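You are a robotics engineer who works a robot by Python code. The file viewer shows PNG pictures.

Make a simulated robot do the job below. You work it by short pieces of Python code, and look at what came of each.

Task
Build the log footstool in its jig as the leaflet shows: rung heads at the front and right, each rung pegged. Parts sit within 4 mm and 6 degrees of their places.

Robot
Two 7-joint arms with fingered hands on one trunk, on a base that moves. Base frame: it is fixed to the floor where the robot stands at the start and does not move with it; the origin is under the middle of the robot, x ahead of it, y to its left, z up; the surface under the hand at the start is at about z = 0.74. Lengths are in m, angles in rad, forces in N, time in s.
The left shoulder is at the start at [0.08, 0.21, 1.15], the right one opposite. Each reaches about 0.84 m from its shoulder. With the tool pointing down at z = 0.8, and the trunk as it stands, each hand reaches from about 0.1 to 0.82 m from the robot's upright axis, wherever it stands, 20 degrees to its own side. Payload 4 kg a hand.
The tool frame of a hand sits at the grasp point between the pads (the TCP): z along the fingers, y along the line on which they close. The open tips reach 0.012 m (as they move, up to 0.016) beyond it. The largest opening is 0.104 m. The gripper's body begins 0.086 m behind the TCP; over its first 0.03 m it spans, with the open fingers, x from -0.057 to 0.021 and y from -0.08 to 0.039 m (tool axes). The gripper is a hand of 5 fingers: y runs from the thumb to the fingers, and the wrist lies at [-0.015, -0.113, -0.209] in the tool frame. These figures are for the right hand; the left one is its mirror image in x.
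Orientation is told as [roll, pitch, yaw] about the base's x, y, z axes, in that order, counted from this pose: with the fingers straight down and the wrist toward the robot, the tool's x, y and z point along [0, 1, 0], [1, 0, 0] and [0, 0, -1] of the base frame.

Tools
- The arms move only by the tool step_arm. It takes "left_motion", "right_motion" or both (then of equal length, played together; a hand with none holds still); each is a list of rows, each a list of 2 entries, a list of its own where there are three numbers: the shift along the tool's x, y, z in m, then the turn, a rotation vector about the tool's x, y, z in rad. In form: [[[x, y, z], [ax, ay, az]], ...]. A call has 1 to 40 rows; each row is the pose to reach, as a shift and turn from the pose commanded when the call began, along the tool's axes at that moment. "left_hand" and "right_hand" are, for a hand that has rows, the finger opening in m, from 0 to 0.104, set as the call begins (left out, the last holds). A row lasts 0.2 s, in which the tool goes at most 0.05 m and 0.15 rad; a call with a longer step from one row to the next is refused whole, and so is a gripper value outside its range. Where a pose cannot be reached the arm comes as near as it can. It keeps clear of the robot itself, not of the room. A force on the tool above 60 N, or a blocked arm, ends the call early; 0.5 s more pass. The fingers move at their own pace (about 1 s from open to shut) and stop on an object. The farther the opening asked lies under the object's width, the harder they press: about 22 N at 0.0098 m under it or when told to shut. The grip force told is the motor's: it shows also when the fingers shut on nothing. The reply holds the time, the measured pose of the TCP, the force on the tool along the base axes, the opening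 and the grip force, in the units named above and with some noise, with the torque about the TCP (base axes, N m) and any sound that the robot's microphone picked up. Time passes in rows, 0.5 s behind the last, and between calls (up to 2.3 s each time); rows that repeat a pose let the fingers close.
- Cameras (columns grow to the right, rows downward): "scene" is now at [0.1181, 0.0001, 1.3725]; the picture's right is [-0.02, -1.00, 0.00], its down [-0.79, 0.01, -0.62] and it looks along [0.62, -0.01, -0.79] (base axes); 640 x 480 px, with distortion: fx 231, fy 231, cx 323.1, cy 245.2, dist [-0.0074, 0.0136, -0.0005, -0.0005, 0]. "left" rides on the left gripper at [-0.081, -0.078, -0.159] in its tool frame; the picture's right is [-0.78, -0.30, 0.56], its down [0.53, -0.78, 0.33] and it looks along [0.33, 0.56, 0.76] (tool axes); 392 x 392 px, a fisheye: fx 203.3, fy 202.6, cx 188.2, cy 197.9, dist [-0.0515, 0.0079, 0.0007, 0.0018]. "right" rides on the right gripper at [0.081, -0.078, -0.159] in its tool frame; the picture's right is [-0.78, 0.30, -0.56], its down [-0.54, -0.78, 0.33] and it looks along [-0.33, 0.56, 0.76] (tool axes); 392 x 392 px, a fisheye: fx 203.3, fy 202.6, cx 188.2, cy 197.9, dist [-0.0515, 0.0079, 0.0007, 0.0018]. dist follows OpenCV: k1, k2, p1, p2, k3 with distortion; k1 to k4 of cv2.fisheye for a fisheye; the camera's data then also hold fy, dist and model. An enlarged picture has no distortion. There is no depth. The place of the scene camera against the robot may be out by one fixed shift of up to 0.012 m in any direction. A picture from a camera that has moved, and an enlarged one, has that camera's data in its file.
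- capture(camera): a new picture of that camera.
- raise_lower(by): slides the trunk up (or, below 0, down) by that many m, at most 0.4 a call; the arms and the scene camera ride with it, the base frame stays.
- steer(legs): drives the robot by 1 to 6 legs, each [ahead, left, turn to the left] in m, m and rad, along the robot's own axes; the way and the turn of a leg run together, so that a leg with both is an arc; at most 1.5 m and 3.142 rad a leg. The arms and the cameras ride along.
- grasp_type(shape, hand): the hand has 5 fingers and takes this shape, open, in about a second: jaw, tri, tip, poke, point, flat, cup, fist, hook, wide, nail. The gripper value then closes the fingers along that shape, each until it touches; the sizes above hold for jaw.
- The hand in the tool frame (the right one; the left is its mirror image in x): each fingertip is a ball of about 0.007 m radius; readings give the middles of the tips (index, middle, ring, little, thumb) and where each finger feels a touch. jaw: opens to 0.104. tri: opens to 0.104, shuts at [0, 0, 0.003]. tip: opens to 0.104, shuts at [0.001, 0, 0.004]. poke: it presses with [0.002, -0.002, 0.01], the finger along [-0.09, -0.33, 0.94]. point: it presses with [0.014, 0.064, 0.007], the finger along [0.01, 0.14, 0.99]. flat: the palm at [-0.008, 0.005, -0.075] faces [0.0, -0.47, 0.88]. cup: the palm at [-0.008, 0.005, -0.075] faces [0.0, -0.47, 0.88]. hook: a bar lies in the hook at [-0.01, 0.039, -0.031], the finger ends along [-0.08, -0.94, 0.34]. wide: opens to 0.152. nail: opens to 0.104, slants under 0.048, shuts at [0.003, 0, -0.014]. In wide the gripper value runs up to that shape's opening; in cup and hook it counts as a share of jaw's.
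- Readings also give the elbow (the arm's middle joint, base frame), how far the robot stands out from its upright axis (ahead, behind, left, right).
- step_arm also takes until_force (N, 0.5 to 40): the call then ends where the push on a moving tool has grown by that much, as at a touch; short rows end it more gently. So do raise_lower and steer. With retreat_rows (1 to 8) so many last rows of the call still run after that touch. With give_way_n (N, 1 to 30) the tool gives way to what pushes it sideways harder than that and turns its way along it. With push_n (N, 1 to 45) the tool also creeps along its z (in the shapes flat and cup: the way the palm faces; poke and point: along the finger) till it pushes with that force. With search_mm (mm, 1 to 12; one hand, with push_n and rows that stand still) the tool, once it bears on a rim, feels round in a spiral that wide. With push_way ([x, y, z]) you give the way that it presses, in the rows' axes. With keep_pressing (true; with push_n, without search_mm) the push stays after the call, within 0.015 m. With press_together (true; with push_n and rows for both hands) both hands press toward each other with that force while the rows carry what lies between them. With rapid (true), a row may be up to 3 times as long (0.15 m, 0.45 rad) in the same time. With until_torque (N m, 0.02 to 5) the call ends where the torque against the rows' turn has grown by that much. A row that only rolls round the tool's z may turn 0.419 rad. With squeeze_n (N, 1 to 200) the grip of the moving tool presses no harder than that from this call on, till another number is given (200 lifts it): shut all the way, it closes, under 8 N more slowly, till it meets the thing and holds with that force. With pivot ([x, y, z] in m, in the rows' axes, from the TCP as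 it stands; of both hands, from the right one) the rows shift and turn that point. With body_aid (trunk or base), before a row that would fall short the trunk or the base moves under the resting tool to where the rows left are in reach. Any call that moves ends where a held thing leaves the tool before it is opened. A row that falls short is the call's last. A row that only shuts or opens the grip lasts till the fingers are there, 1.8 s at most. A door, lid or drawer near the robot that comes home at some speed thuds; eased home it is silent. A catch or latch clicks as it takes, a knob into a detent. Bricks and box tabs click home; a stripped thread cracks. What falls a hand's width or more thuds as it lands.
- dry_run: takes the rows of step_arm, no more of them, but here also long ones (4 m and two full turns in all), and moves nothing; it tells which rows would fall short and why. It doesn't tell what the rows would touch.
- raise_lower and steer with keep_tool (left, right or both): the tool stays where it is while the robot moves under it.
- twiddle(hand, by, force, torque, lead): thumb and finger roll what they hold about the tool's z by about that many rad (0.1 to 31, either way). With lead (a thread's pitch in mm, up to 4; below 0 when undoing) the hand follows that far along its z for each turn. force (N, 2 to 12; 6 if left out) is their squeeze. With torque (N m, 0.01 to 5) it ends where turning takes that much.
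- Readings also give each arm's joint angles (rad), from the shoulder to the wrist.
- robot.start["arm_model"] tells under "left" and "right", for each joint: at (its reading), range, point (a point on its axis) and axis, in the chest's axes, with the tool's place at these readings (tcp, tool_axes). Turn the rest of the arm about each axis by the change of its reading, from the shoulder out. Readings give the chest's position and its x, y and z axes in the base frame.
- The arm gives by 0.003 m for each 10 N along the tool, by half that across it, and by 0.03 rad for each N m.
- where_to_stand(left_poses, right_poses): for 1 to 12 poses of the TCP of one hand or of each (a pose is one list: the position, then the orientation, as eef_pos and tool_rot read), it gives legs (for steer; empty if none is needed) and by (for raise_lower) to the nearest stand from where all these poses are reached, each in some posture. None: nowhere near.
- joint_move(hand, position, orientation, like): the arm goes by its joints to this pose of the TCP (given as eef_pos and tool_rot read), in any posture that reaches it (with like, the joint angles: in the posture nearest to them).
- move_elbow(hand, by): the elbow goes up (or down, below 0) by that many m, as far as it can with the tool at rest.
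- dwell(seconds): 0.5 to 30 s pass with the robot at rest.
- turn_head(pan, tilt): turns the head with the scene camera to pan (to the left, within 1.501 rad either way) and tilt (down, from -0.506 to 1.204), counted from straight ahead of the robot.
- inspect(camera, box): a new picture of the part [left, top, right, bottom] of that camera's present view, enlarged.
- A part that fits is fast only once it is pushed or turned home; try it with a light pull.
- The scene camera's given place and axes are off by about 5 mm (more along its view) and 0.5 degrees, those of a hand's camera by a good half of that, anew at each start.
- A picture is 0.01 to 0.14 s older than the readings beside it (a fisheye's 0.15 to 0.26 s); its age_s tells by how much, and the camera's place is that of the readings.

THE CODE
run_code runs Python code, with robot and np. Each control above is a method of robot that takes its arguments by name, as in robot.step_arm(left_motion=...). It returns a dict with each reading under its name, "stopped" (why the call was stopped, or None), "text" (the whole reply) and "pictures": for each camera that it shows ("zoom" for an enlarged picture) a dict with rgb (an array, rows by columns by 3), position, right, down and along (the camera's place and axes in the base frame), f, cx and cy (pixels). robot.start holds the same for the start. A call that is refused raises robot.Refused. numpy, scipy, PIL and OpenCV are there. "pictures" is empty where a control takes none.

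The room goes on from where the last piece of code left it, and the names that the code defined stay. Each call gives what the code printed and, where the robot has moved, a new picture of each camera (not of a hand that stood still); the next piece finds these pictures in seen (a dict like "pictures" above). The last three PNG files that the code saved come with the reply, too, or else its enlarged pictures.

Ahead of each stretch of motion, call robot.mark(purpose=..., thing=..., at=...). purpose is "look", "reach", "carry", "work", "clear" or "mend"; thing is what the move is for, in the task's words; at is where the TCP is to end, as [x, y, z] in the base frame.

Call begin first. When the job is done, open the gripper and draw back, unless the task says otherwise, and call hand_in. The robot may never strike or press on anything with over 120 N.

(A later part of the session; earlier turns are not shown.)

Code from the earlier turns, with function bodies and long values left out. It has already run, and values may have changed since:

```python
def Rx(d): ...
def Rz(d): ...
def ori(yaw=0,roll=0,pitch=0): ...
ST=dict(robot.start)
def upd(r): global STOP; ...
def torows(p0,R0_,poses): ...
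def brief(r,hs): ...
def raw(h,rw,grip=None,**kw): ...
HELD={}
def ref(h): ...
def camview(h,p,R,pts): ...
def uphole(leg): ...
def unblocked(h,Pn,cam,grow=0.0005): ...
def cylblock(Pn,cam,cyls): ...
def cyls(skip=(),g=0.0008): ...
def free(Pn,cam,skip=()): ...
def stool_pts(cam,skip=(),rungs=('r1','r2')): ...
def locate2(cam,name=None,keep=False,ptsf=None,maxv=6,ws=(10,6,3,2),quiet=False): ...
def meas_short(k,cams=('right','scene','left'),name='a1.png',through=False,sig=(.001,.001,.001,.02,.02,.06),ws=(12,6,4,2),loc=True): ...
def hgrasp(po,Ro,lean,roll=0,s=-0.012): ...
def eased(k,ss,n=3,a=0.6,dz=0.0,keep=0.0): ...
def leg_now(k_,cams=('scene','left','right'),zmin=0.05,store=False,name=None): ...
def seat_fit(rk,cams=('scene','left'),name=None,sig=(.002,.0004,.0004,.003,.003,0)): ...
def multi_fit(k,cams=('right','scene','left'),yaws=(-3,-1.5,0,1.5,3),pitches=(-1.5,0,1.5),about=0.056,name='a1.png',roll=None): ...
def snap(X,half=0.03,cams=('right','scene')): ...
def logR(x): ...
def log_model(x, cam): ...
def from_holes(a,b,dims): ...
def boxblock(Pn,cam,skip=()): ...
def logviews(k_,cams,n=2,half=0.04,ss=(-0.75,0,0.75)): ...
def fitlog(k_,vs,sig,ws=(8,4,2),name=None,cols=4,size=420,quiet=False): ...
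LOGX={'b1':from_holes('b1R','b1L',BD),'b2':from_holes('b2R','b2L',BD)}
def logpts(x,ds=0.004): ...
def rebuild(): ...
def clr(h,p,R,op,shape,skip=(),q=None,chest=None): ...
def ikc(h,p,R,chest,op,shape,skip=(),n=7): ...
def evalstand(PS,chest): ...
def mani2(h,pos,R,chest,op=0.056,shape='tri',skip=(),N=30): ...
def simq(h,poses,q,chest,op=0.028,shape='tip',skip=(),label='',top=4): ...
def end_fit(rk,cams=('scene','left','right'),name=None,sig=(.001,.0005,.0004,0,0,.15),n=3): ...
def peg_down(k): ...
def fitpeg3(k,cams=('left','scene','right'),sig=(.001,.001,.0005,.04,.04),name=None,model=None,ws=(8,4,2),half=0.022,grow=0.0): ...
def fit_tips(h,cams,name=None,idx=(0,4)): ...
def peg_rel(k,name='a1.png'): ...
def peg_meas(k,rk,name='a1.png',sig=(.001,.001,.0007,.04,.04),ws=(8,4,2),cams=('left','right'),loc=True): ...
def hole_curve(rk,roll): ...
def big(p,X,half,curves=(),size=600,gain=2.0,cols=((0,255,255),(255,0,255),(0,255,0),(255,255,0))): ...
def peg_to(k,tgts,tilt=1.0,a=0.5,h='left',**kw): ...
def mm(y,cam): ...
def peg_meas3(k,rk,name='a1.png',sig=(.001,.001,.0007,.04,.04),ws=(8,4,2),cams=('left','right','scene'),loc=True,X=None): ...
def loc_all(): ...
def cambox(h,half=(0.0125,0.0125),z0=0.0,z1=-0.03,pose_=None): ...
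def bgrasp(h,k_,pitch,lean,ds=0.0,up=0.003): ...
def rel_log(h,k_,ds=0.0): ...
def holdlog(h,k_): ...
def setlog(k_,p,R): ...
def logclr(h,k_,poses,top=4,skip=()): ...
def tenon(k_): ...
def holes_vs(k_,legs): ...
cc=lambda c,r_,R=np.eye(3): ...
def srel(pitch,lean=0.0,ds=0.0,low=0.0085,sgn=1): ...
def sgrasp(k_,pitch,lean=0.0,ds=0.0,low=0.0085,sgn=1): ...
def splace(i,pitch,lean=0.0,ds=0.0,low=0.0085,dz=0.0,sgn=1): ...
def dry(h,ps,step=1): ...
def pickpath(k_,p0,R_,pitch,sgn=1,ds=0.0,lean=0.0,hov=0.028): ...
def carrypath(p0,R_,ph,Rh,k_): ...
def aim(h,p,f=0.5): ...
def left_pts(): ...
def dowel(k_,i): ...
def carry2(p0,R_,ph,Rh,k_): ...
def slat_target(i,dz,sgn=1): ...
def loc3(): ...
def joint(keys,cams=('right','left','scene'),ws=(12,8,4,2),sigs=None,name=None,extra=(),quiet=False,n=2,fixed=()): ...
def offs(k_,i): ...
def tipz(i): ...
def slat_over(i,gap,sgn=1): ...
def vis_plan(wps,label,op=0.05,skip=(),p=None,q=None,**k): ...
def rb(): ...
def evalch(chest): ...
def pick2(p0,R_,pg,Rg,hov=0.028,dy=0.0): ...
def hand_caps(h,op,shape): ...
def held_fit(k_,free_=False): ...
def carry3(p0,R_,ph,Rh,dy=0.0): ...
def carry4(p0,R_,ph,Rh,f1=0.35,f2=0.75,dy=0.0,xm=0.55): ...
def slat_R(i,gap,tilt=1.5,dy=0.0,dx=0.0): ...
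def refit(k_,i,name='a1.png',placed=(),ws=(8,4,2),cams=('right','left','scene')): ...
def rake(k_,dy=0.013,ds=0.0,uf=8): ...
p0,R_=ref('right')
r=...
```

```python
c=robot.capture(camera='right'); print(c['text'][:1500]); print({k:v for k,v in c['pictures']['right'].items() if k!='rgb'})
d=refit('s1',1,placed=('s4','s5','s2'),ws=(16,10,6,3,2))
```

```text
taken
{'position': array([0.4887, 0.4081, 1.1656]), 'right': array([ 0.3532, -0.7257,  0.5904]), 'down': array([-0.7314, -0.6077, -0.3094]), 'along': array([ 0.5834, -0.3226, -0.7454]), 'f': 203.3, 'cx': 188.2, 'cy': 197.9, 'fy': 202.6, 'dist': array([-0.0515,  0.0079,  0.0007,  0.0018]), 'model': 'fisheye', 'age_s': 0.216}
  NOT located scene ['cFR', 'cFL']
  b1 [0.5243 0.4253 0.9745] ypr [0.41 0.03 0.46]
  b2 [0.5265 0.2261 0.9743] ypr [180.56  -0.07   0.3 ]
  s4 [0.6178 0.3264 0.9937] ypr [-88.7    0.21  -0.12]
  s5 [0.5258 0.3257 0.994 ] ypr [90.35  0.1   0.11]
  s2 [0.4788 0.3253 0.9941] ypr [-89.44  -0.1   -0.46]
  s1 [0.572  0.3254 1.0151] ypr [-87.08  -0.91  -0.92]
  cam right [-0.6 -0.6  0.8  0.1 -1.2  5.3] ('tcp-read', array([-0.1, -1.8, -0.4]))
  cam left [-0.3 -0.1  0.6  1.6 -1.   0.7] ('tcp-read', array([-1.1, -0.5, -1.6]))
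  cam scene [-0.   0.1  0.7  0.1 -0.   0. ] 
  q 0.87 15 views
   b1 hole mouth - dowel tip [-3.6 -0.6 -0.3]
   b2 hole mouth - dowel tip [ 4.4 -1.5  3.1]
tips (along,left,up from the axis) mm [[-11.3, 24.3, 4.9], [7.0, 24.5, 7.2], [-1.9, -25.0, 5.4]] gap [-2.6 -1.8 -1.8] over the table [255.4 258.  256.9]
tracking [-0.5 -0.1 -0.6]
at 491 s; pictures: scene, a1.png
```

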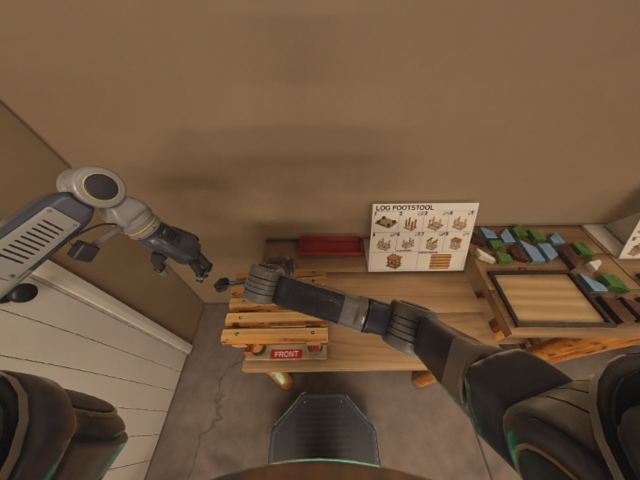

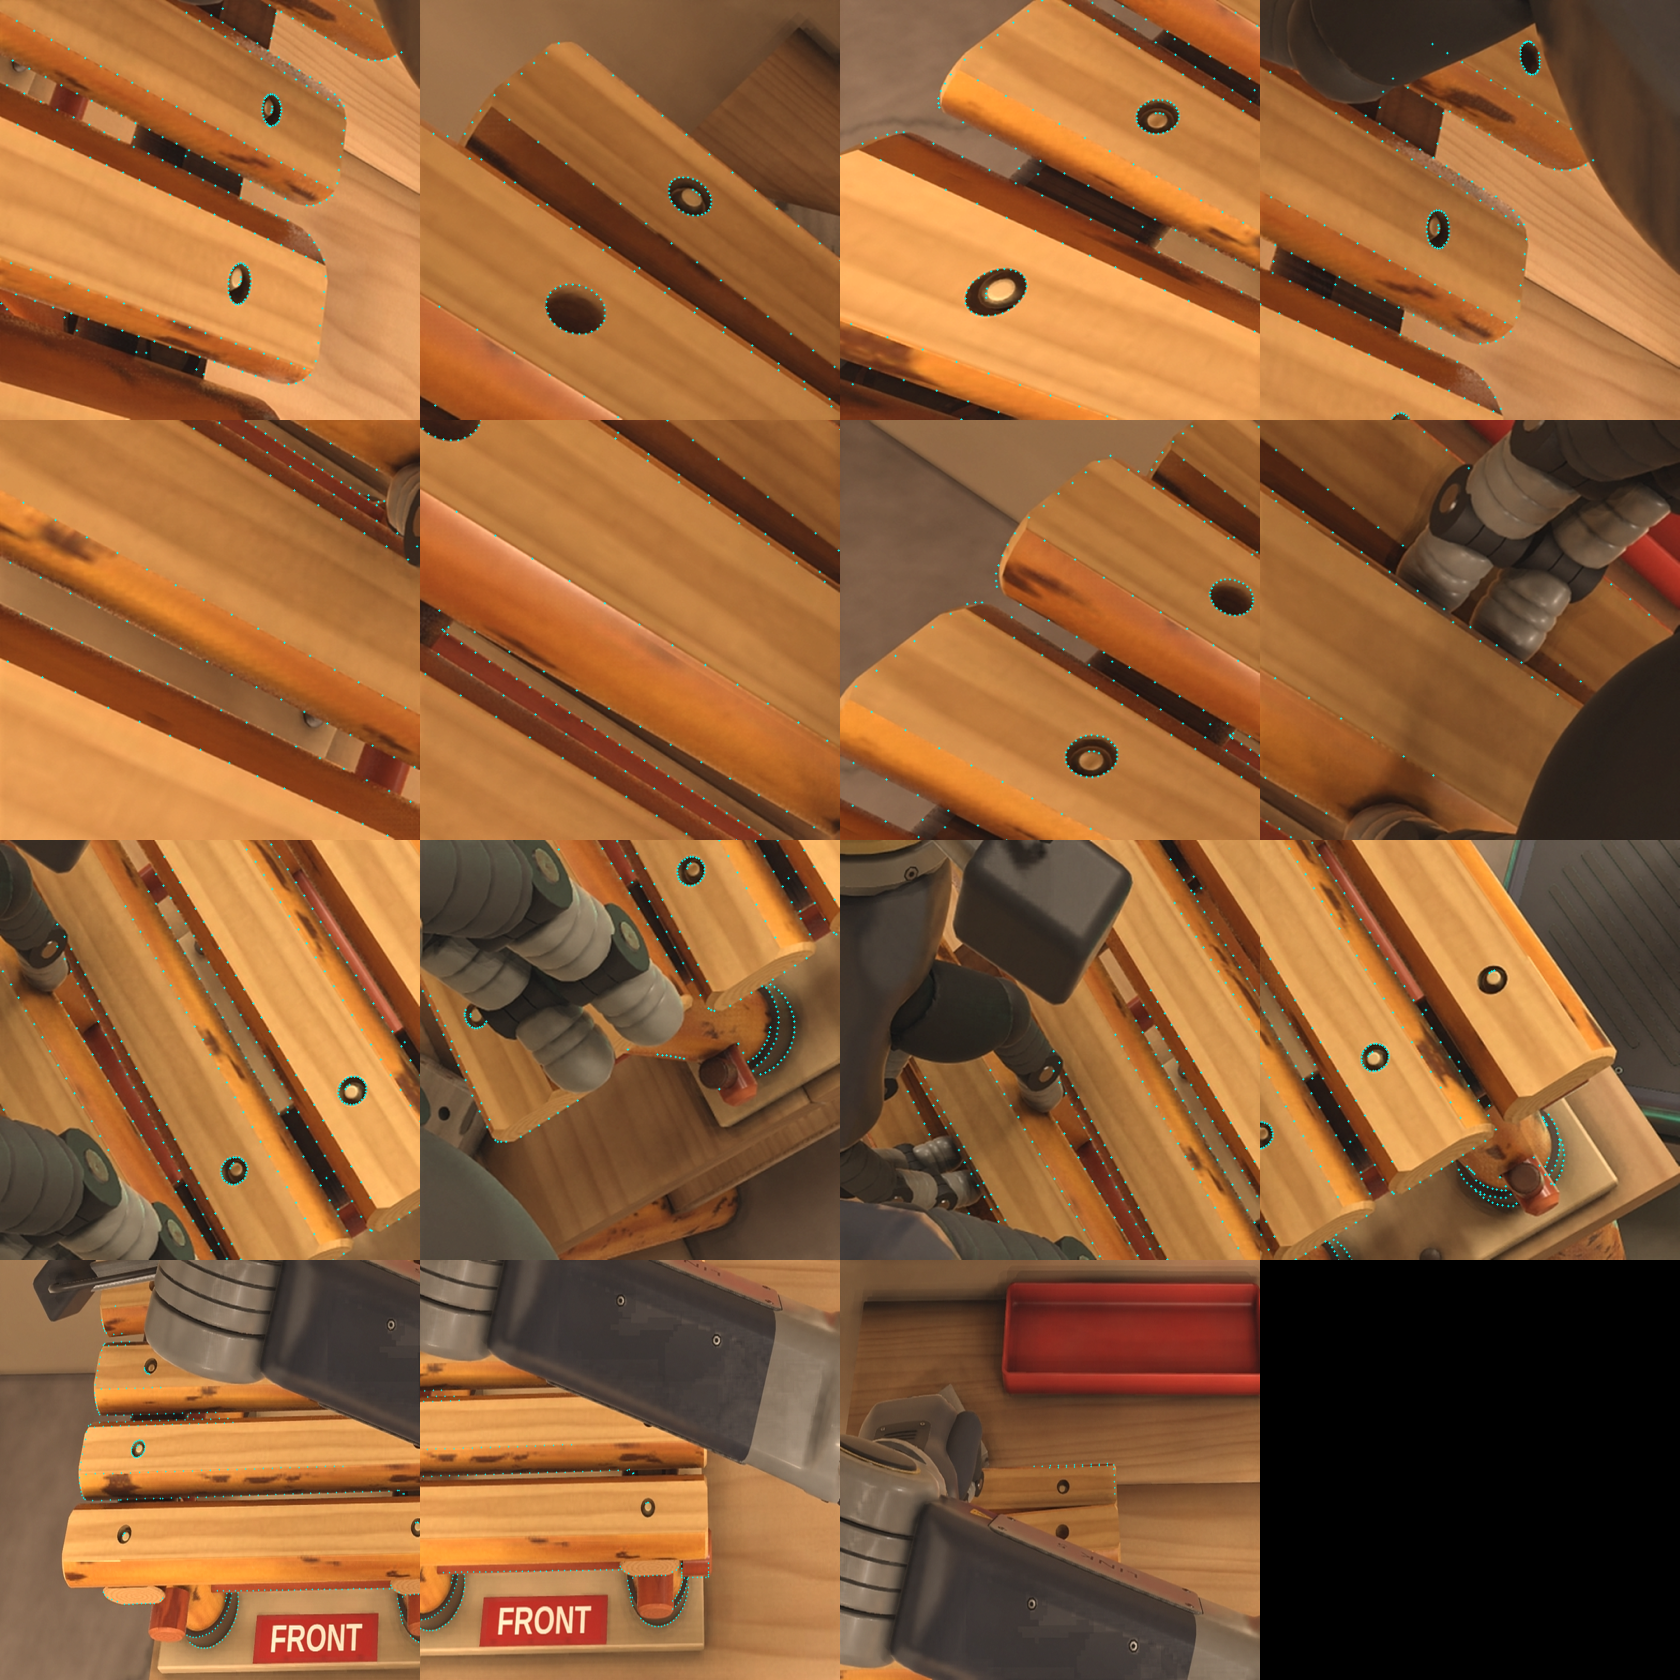

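```python
r=robot.dwell(seconds=0.5); upd(r); print(r['text'][:900])
d=refit('s1',1,placed=('s4','s5','s2'),ws=(16,10,6,3,2))
```

```text
time_s: 491.9
left_eef_pos: [0.5267, 0.5312, 1.1449]
left_tool_rot: [-0.066, 0.321, -1.57]
left_wrist_force: [0.4, -0.1, 0.0]
left_mean force: [0.27, 0.13, 0.25]
left_moment: [0.06, -0.03, 0.01]
left_gripper_width: 0.0592
left_grasp_force: 0.1
left_shape: tri
left_fingertips: [[-0.0089, 0.0359, 0.0043], [0.0098, 0.0368, 0.0038], [0.0257, -0.0069, -0.0559], [0.0356, -0.007, -0.0615], [-0.0004, -0.0374, 0.0023]]
left_joint angles: [1.243, 1.386, -1.461, 1.637, 1.714, -1.616, -1.145]
left_elbow: [0.2822, 0.6977, 1.3395]
right_eef_pos: [0.5739, 0.3287, 1.0089]
right_tool_rot: [-0.045, -0.003, 0.078]
right_wrist_force: [-0.2, 0.1, -0.7]
right_mean force: [-0.2, 0.41, -1.05]
right_moment: [0.0, -0.02, -0.01]
right_gripper_width: 0.031
right_grasp_force: 18.2
right_shape: tri
right_fingertips: [[0.0095, 0.0228, 0.0044], [-0.0088, 0.0228, 0.0026], [-0.0242, -0.0042, -0.0652], [-0.0376, -0.0065, 
  NOT located scene ['cFR', 'cFL']
  b1 [0.5206 0.4251 0.9744] ypr [-0.01 -0.02  0.47]
  b2 [0.5217 0.2264 0.9743] ypr [180.46  -0.05   0.24]
  s4 [0.6142 0.3256 0.9928] ypr [-88.95   0.23   0.95]
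  s5 [0.5216 0.3255 0.9937] ypr [90.07  0.03 -0.18]
  s2 [0.4746 0.3253 0.9938] ypr [-89.73  -0.13  -0.38]
  s1 [0.5681 0.3249 1.0146] ypr [-86.74  -0.83  -1.12]
  cam right [ 1.5  0.5  0.5  0.2 -4.2 -0.4] ('tcp-read', array([-4.5, -2.3, -0.8]))
  cam left [ 8.   0.4  2.   1.3 14.2  5.4] ('tcp-read', array([-6.7, -1.2, -2. ]))
  cam scene [ 4.4 -0.   2.5 -1.8 -0.   4.4] 
  q 0.82 15 views
   b1 hole mouth - dowel tip [-4.5 -0.6 -0.6]
   b2 hole mouth - dowel tip [ 5.7 -2.1  2.4]
tips (along,left,up from the axis) mm [[-11.3, 24.2, 5.1], [6.9, 24.4, 7.4], [-2.0, -25.1, 5.6]] gap [-2.7 -1.9 -1.7] over the table [255.  257.6 256.6]
tracking [-0.1 -0.1 -0.5]
at 492 s; pictures: scene, a1.png
```

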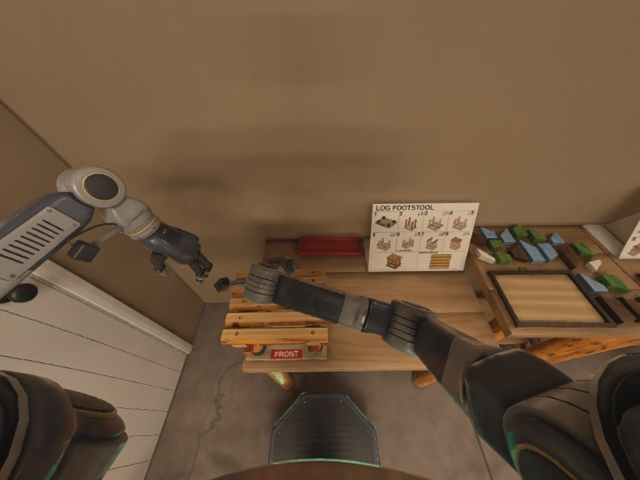

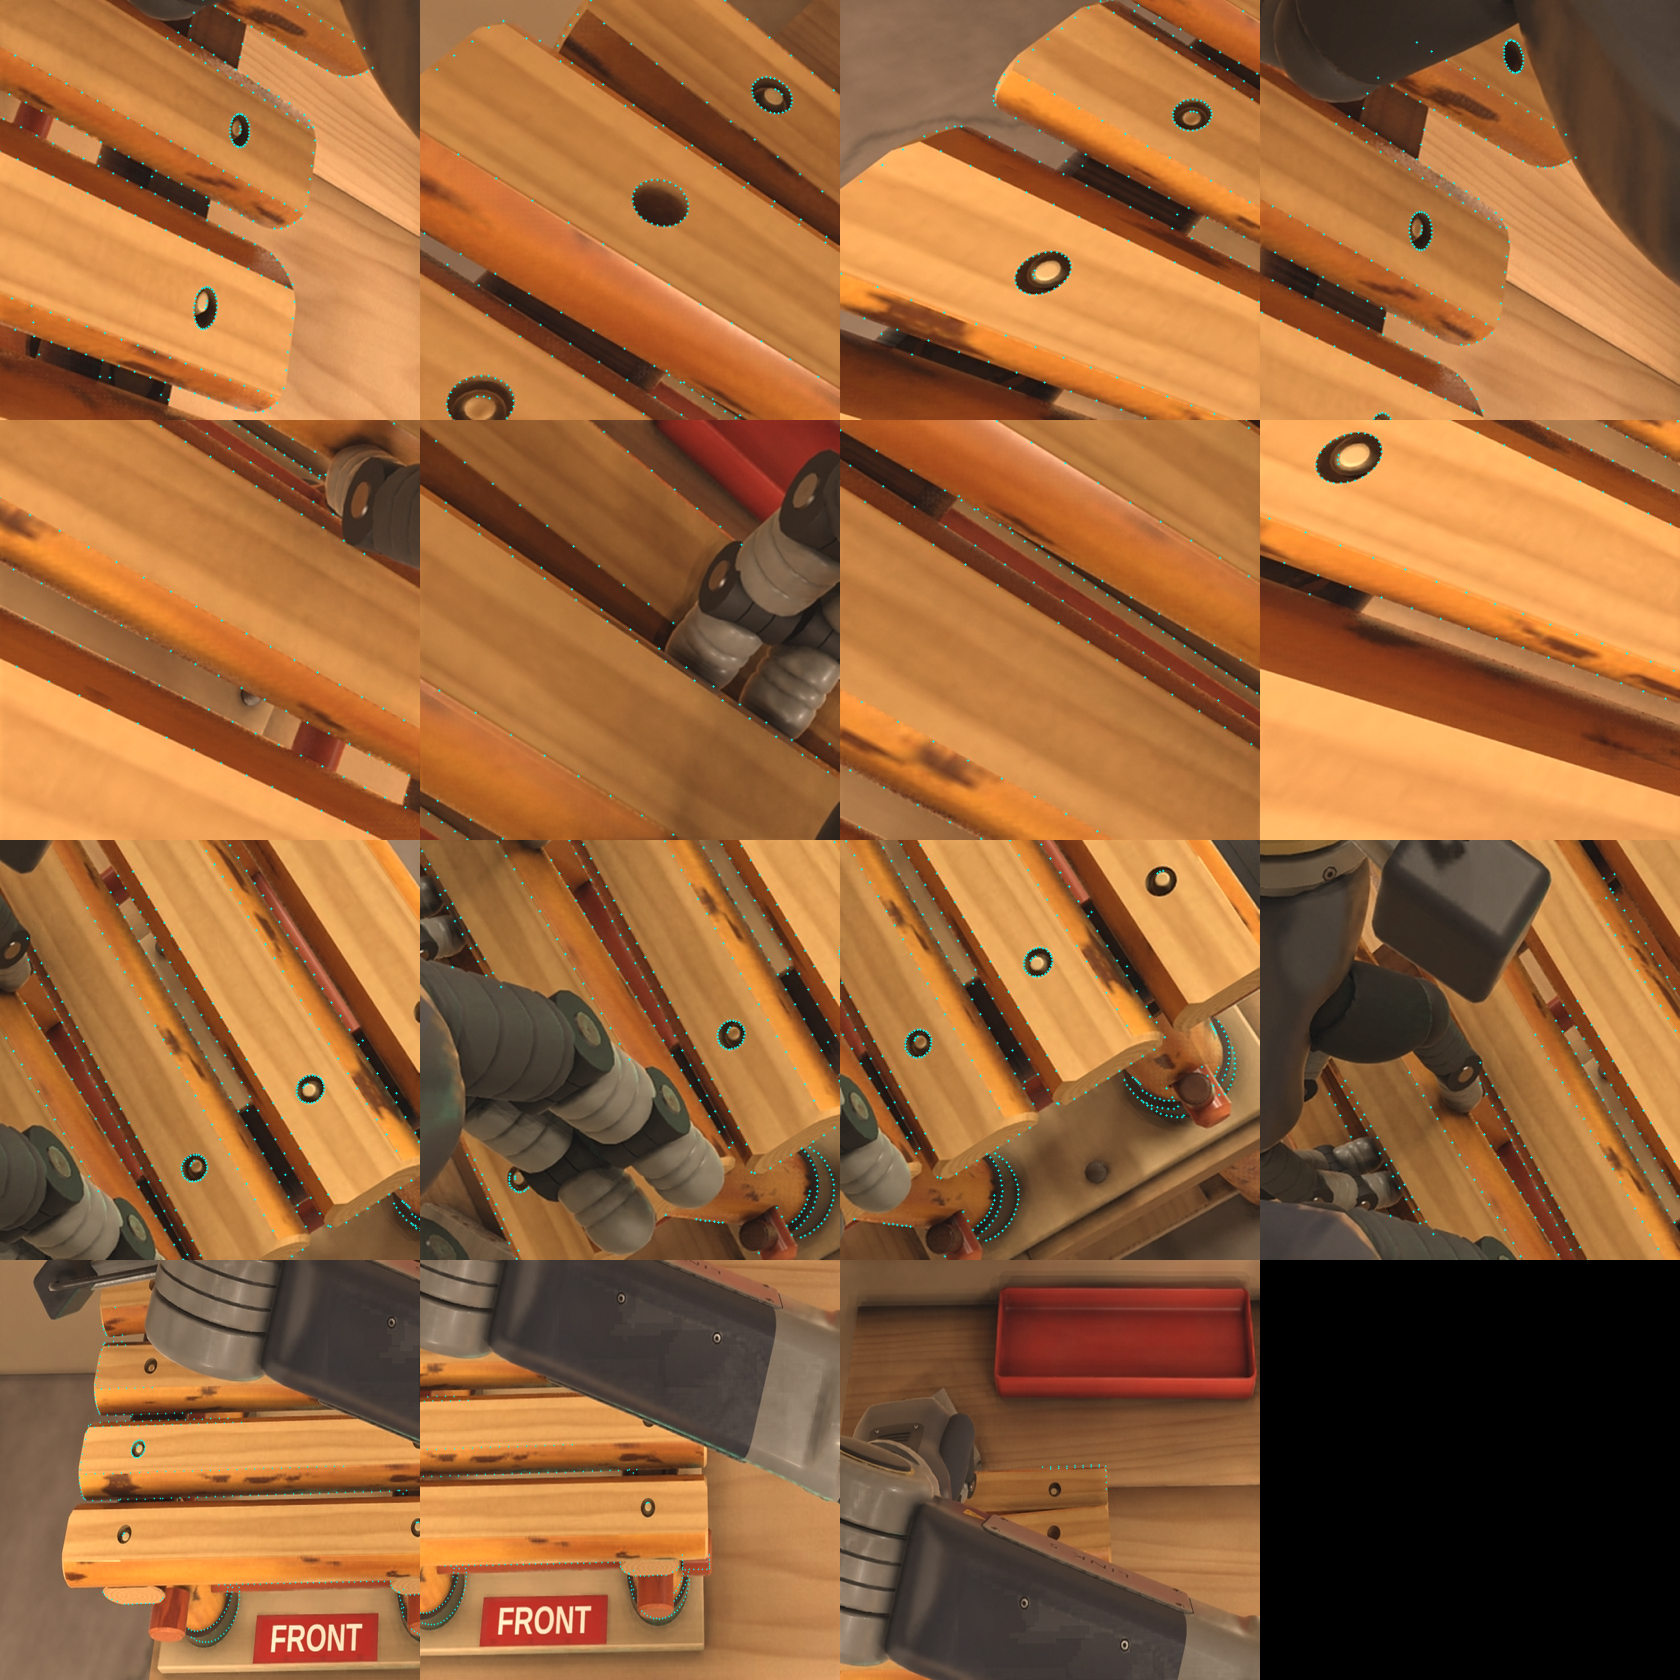

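```python
p0,R_=ref('right')
dp=np.array([-0.0006,0.0013,0.0004])
poses=[(p0+dp*s,Rz(-2.9*s)@Rx(0.6*min(1,s*1.6))@R_) for s in (0.45,0.85,0.98,1.0)]
r=raw('right',torows(p0,R_,poses))
d=refit('s1',1,placed=('s4','s5','s2'),ws=(16,10,6,3,2))
```

```text
t 492.8 stopped: None
right tcp [0.5721 0.3295 1.0108] [-2.1  0.   1.7] read [0.5723, 0.3314, 1.0107] F [0.6, 0.1, -1.1] M [-0.02, 0.03, 0.03] w 0.031 gf 18.2 
   q [-0.3, 0.7, -1.025, 1.337, -0.035, -1.543, 1.225] el [0.3923, 0.0328, 1.163] chest [0.1304, 0.2036, 1.3978]
  > right_touch: [[0.0093, 0.019, 0.0059], [-0.0077, 0.018, 0.0052], -, -, [0.0, -0.0212, 0.0053]]
  > right joints allow a turn about the tool's z of: [1.047, -2.793]
  NOT located scene ['cFR', 'cFL']
  b1 [0.5206 0.4251 0.9746] ypr [ 0.07 -0.02  0.33]
  b2 [0.5216 0.2264 0.9742] ypr [180.53  -0.02   0.25]
  s4 [0.6143 0.3257 0.9928] ypr [-89.16   0.24   0.99]
  s5 [0.5219 0.3256 0.9936] ypr [90.02 -0.01 -0.19]
  s2 [0.4749 0.3254 0.9935] ypr [-89.77  -0.08  -0.13]
  s1 [0.5677 0.3276 1.0151] ypr [-89.31  -0.56  -1.06]
  cam right [ 2.2  0.4  1.5 -1.1  2.5  0.7] ('tcp-read', array([-3.2, -2.4, -2.1]))
  cam left [ 2.9 -0.4  0.9  1.6  5.2  3.3] ('tcp-read', array([-6. , -0.8, -1.6]))
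  cam scene [ 5.2 -0.1  0.  -0.9 -0.1  5.5] 
  q 0.81 15 views
   b1 hole mouth - dowel tip [-0.4  2.3  0.1]
   b2 hole mouth - dowel tip [0.9 0.4 2.5]
tips (along,left,up from the axis) mm [[-11.2, 24.2, 5.1], [7.0, 24.4, 7.3], [-1.9, -25.1, 5.5]] gap [-2.7 -1.9 -1.7] over the table [255.6 258.1 257.1]
tracking [-1.1  1.1  1. ]
at 493 s; pictures: scene, a1.png
```

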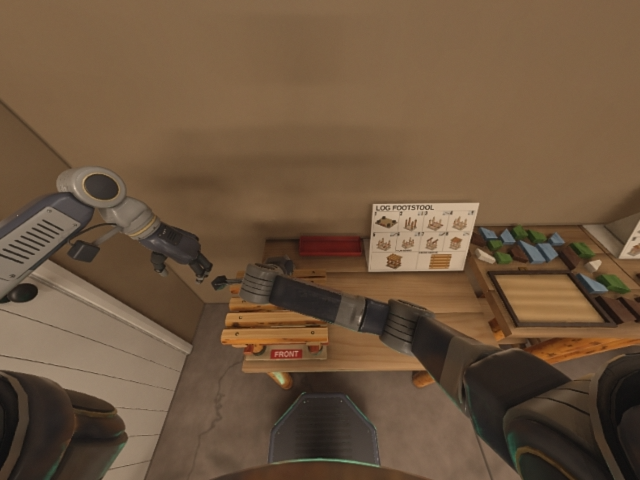

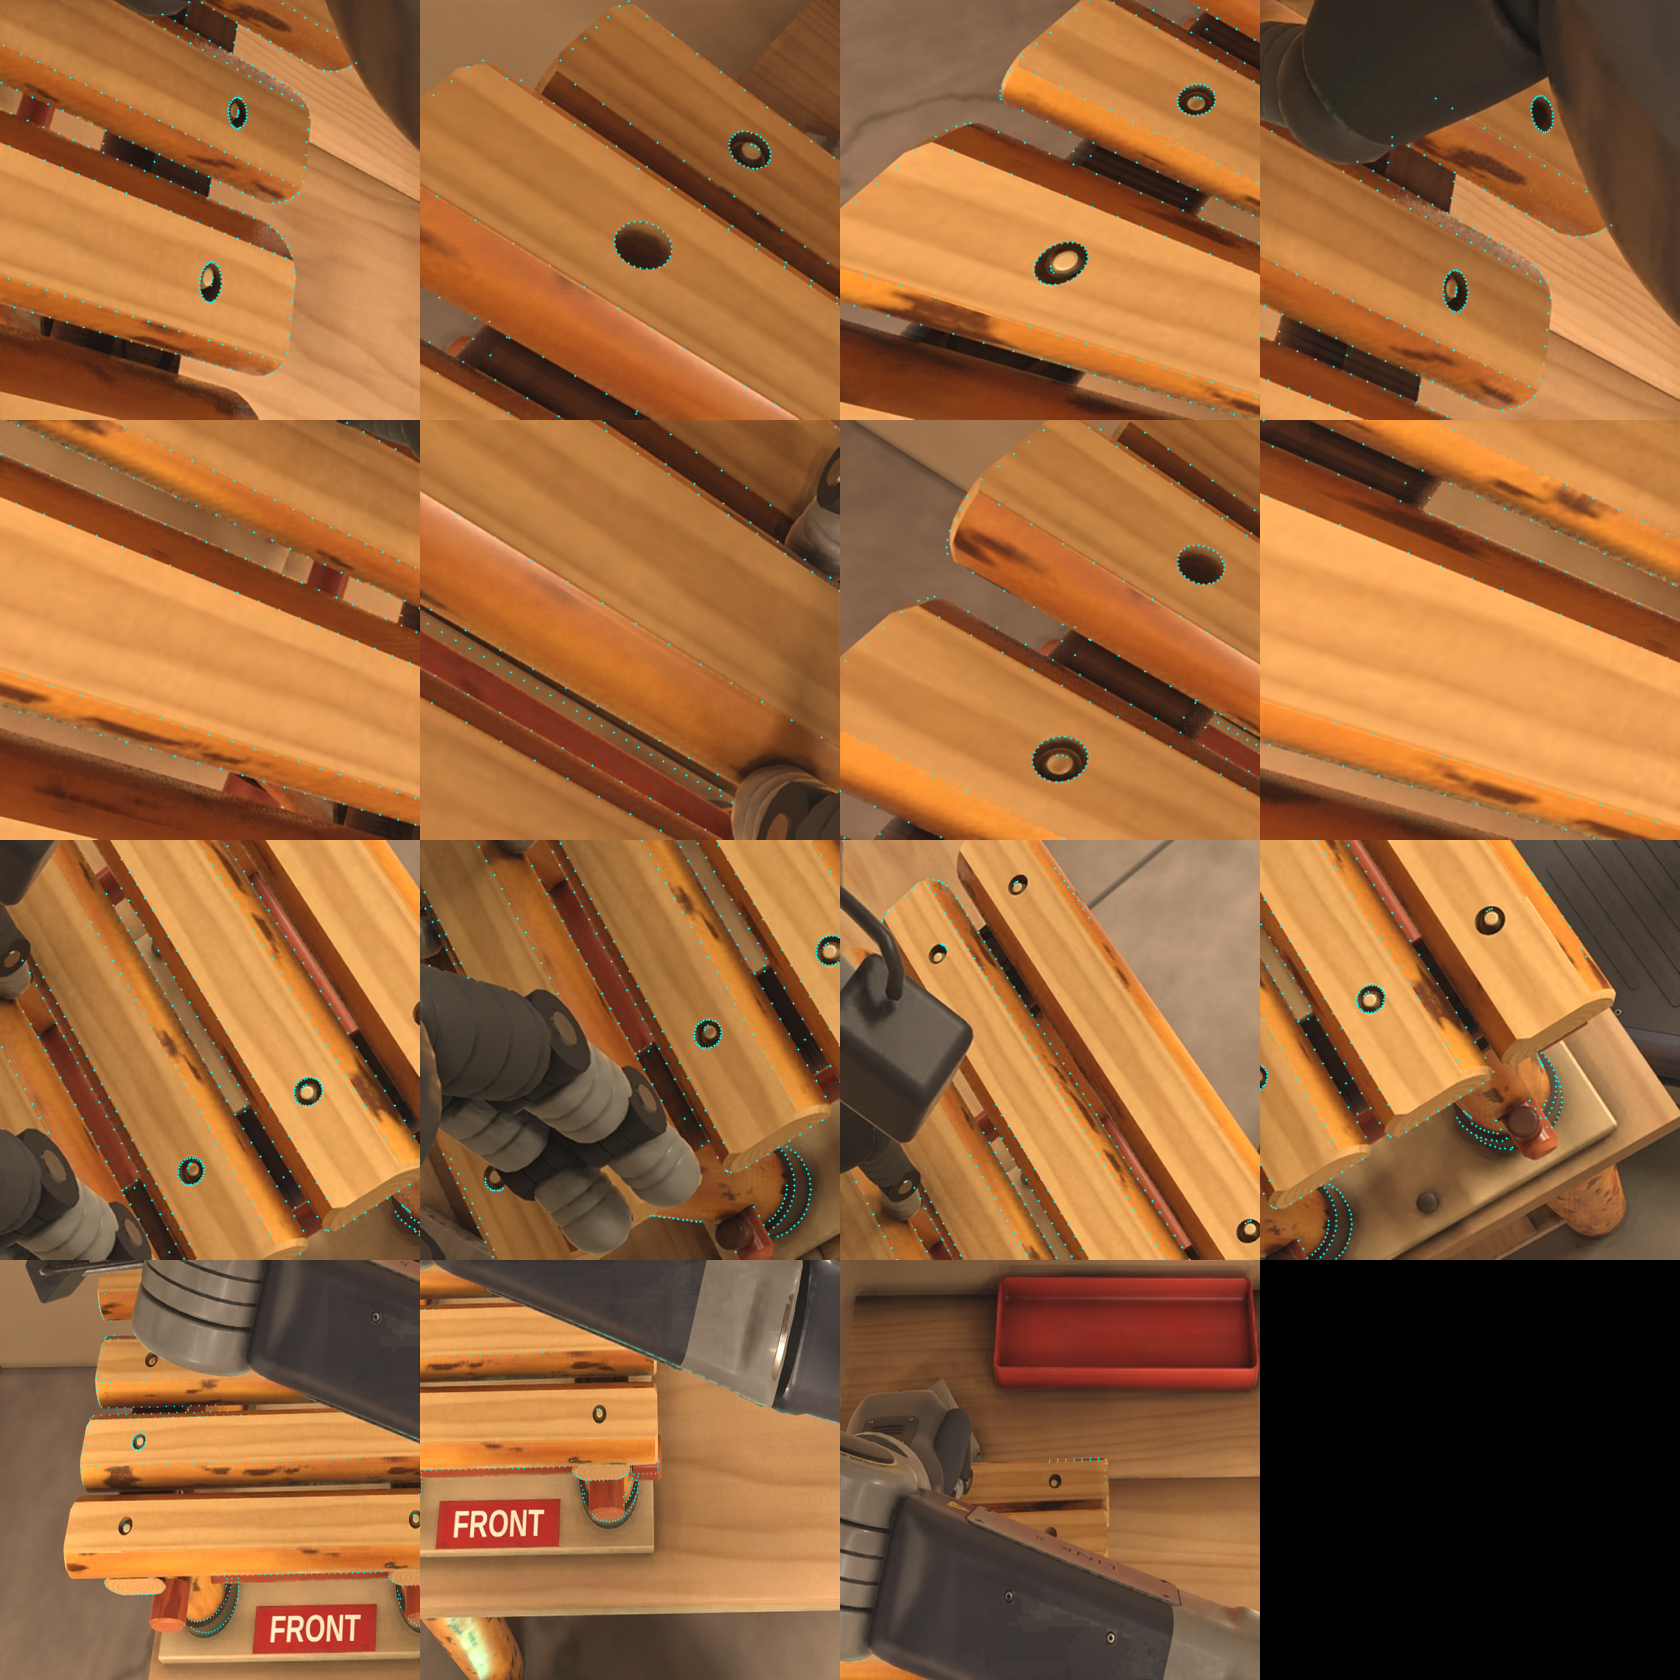

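```python
p0,R_=ref('right')
poses=[(p0+[-0.0008,-0.0005,-0.0008],Rx(0.4)@R_),(p0+[-0.0011,-0.0005,-0.0025],Rx(0.5)@R_),(p0+[-0.0011,-0.0005,-0.0045],Rx(0.5)@R_),(p0+[-0.0011,-0.0005,-0.0065],Rx(0.5)@R_),(p0+[-0.0011,-0.0005,-0.0073],Rx(0.5)@R_),(p0+[-0.0011,-0.0005,-0.0075],Rx(0.5)@R_)]
r=raw('right',torows(p0,R_,poses),until_force=4)
if ST['right_gripper_width']<0.029:
    HELD['what']=(); LOGX['s1'][:6]=[0.568,0.3258,0.9937,np.radians(-89.4),0,0]
d=refit('s1',1,placed=('s4','s5','s2'),ws=(16,10,6,3,2))
```

```text
t 494.2 stopped: None
right tcp [0.5712 0.3278 1.0053] [-1.7  0.1  1.3] read [0.5729, 0.3306, 1.0022] F [-0.1, -0.5, -0.5] M [0.0, -0.03, -0.02] w 0.0309 gf 17.9 
   q [-0.298, 0.684, -1.026, 1.326, -0.045, -1.522, 1.239] el [0.3856, 0.0325, 1.1573] chest [0.1303, 0.2032, 1.3978]
  > right_touch: [[0.0101, 0.0192, 0.006], [-0.0076, 0.0176, 0.005], -, -, [0.0003, -0.0213, 0.005]]
  > right joints allow a turn about the tool's z of: [1.047, -2.793]
  NOT located scene ['cFR', 'cFL']
  b1 [0.5234 0.4255 0.9746] ypr [0.78 0.01 0.29]
  b2 [0.5258 0.2267 0.9742] ypr [180.72  -0.02   0.23]
  s4 [0.617  0.3265 0.9933] ypr [-88.94   0.24   0.56]
  s5 [0.5253 0.3259 0.9936] ypr [90.37  0.08 -0.14]
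  s2 [0.4783 0.3253 0.9935] ypr [-89.41  -0.05  -0.24]
  s1 [0.5694 0.3268 1.0109] ypr [-90.16   0.5   -1.06]
  cam right [-2.1 -0.9  2.7 -0.2  0.4 -0.5] ('tcp-read', array([-1. , -2. , -0.7]))
  cam left [-2.   0.1  0.3  1.1 -4.4 -2.6] ('tcp-read', array([-2.3, -0.6, -1.6]))
  cam scene [ 0.1 -0.   2.5 -0.1  0.   0. ] 
  q 0.83 15 views
   b1 hole mouth - dowel tip [-0.   0.9 -2.2]
   b2 hole mouth - dowel tip [-3.  -0.4 -3.5]
tips (along,left,up from the axis) mm [[-11.0, 25.6, 2.1], [6.2, 25.3, 4.9], [-1.2, -21.9, 2.9]] gap [-1.7 -1.7 -5.3] over the table [248.7 251.3 250.3]
tracking [0.5 0.9 0. ]
at 494 s; pictures: scene, right, a1.png
```

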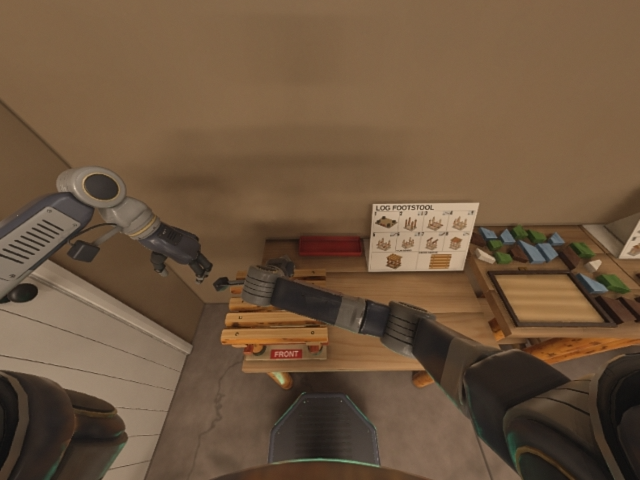

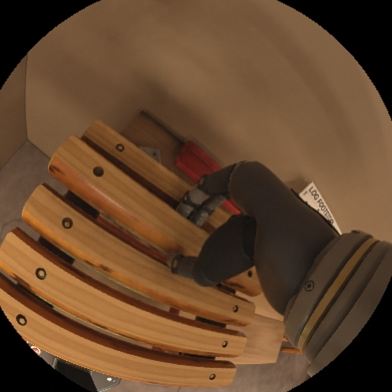

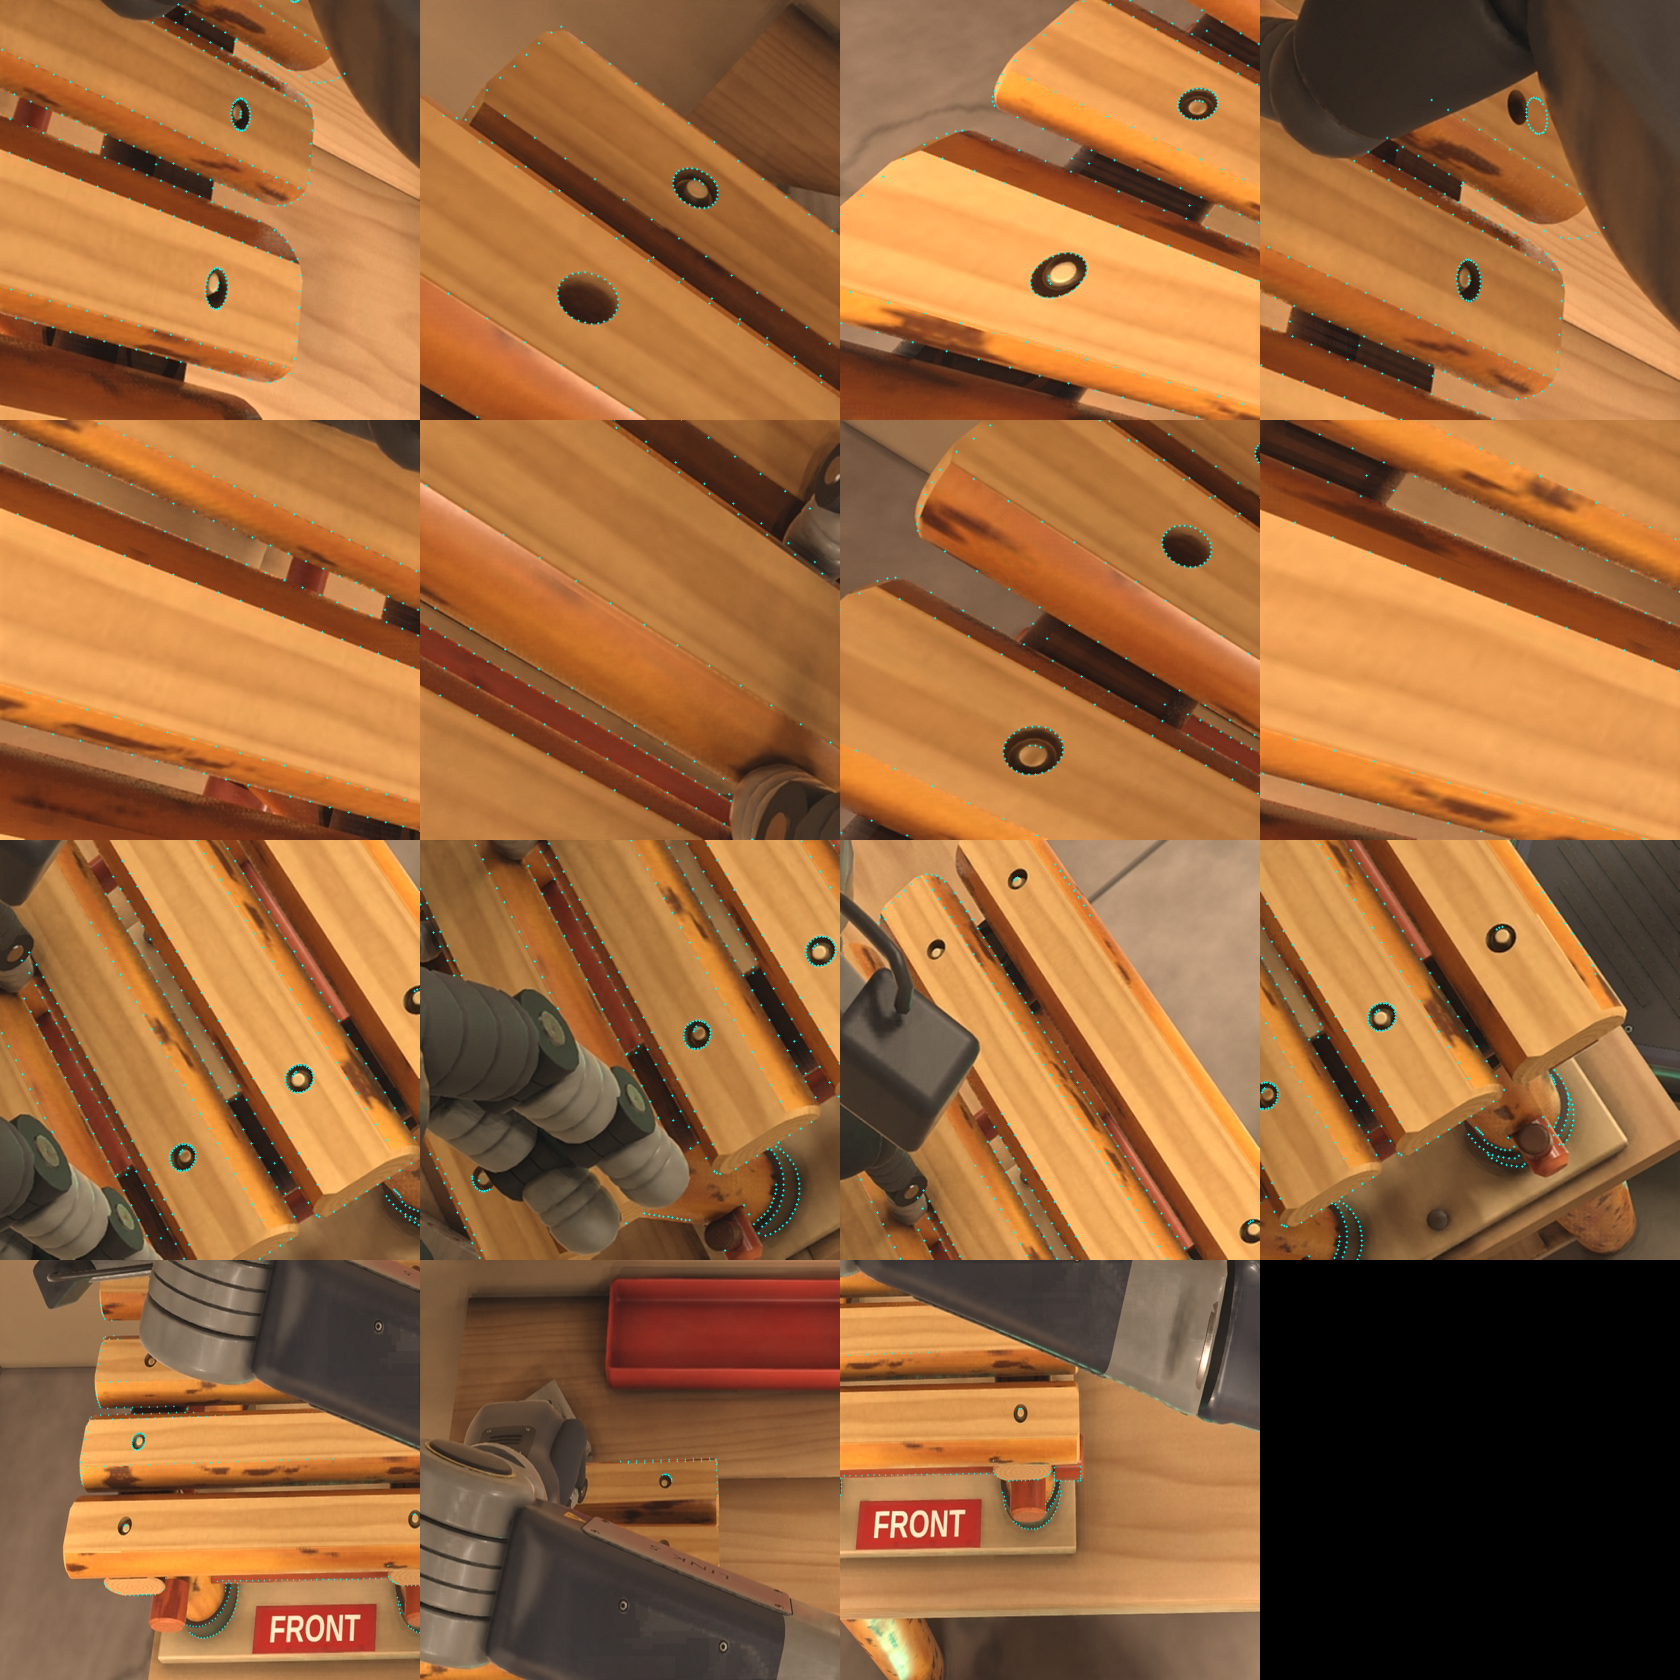

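```python
print(LOGX['s1'])
HW=HELD['what']; HELD['what']=()
LOGX['s1'][:6]=[0.5712,0.3270,1.0078,np.radians(-89.3),np.radians(-0.1),np.radians(-1.0)]
try:
    d=refit('s1',1,placed=('s4','s5','s2'),ws=(24,16,10,6,3,2))
finally:
    HELD['what']=HW
```

```text
[ 0.5694  0.3268  1.0109 -1.5736  0.0087 -0.0184  0.14    0.0204  0.0158  0.0196  0.1     0.0047]
  NOT located scene ['cFR', 'cFL']
  b1 [0.5222 0.4252 0.9746] ypr [ 0.76 -0.01  0.37]
  b2 [0.526  0.2266 0.9737] ypr [181.42  -0.01   0.22]
  s4 [0.6157 0.3265 0.9951] ypr [-88.99  -0.54   0.52]
  s5 [0.5243 0.3257 0.9937] ypr [90.53  0.13 -0.33]
  s2 [0.4773 0.3251 0.9936] ypr [-89.27  -0.15   0.07]
  s1 [0.5696 0.3268 1.0079] ypr [-89.28   2.43  -1.06]
  cam right [ 1.5 -0.3  1.9  0.9  4.1 -1.9] ('tcp-read', array([-2. , -2.1, -0.3]))
  cam left [ 3.6  0.2  1.5  2.8  5.5 -1.8] ('tcp-read', array([-4.4, -1. , -2.1]))
  cam scene [  0.    7.9   0.6  -6.7  -0.7 -10. ] 
  q 0.81 15 views
   b1 hole mouth - dowel tip [-0.2  1.8 -1.9]
   b2 hole mouth - dowel tip [-1.5 -0.1 -9.4]
tracking [0.5 0.9 0. ]
at 494 s; pictures: scene, a1.png
```

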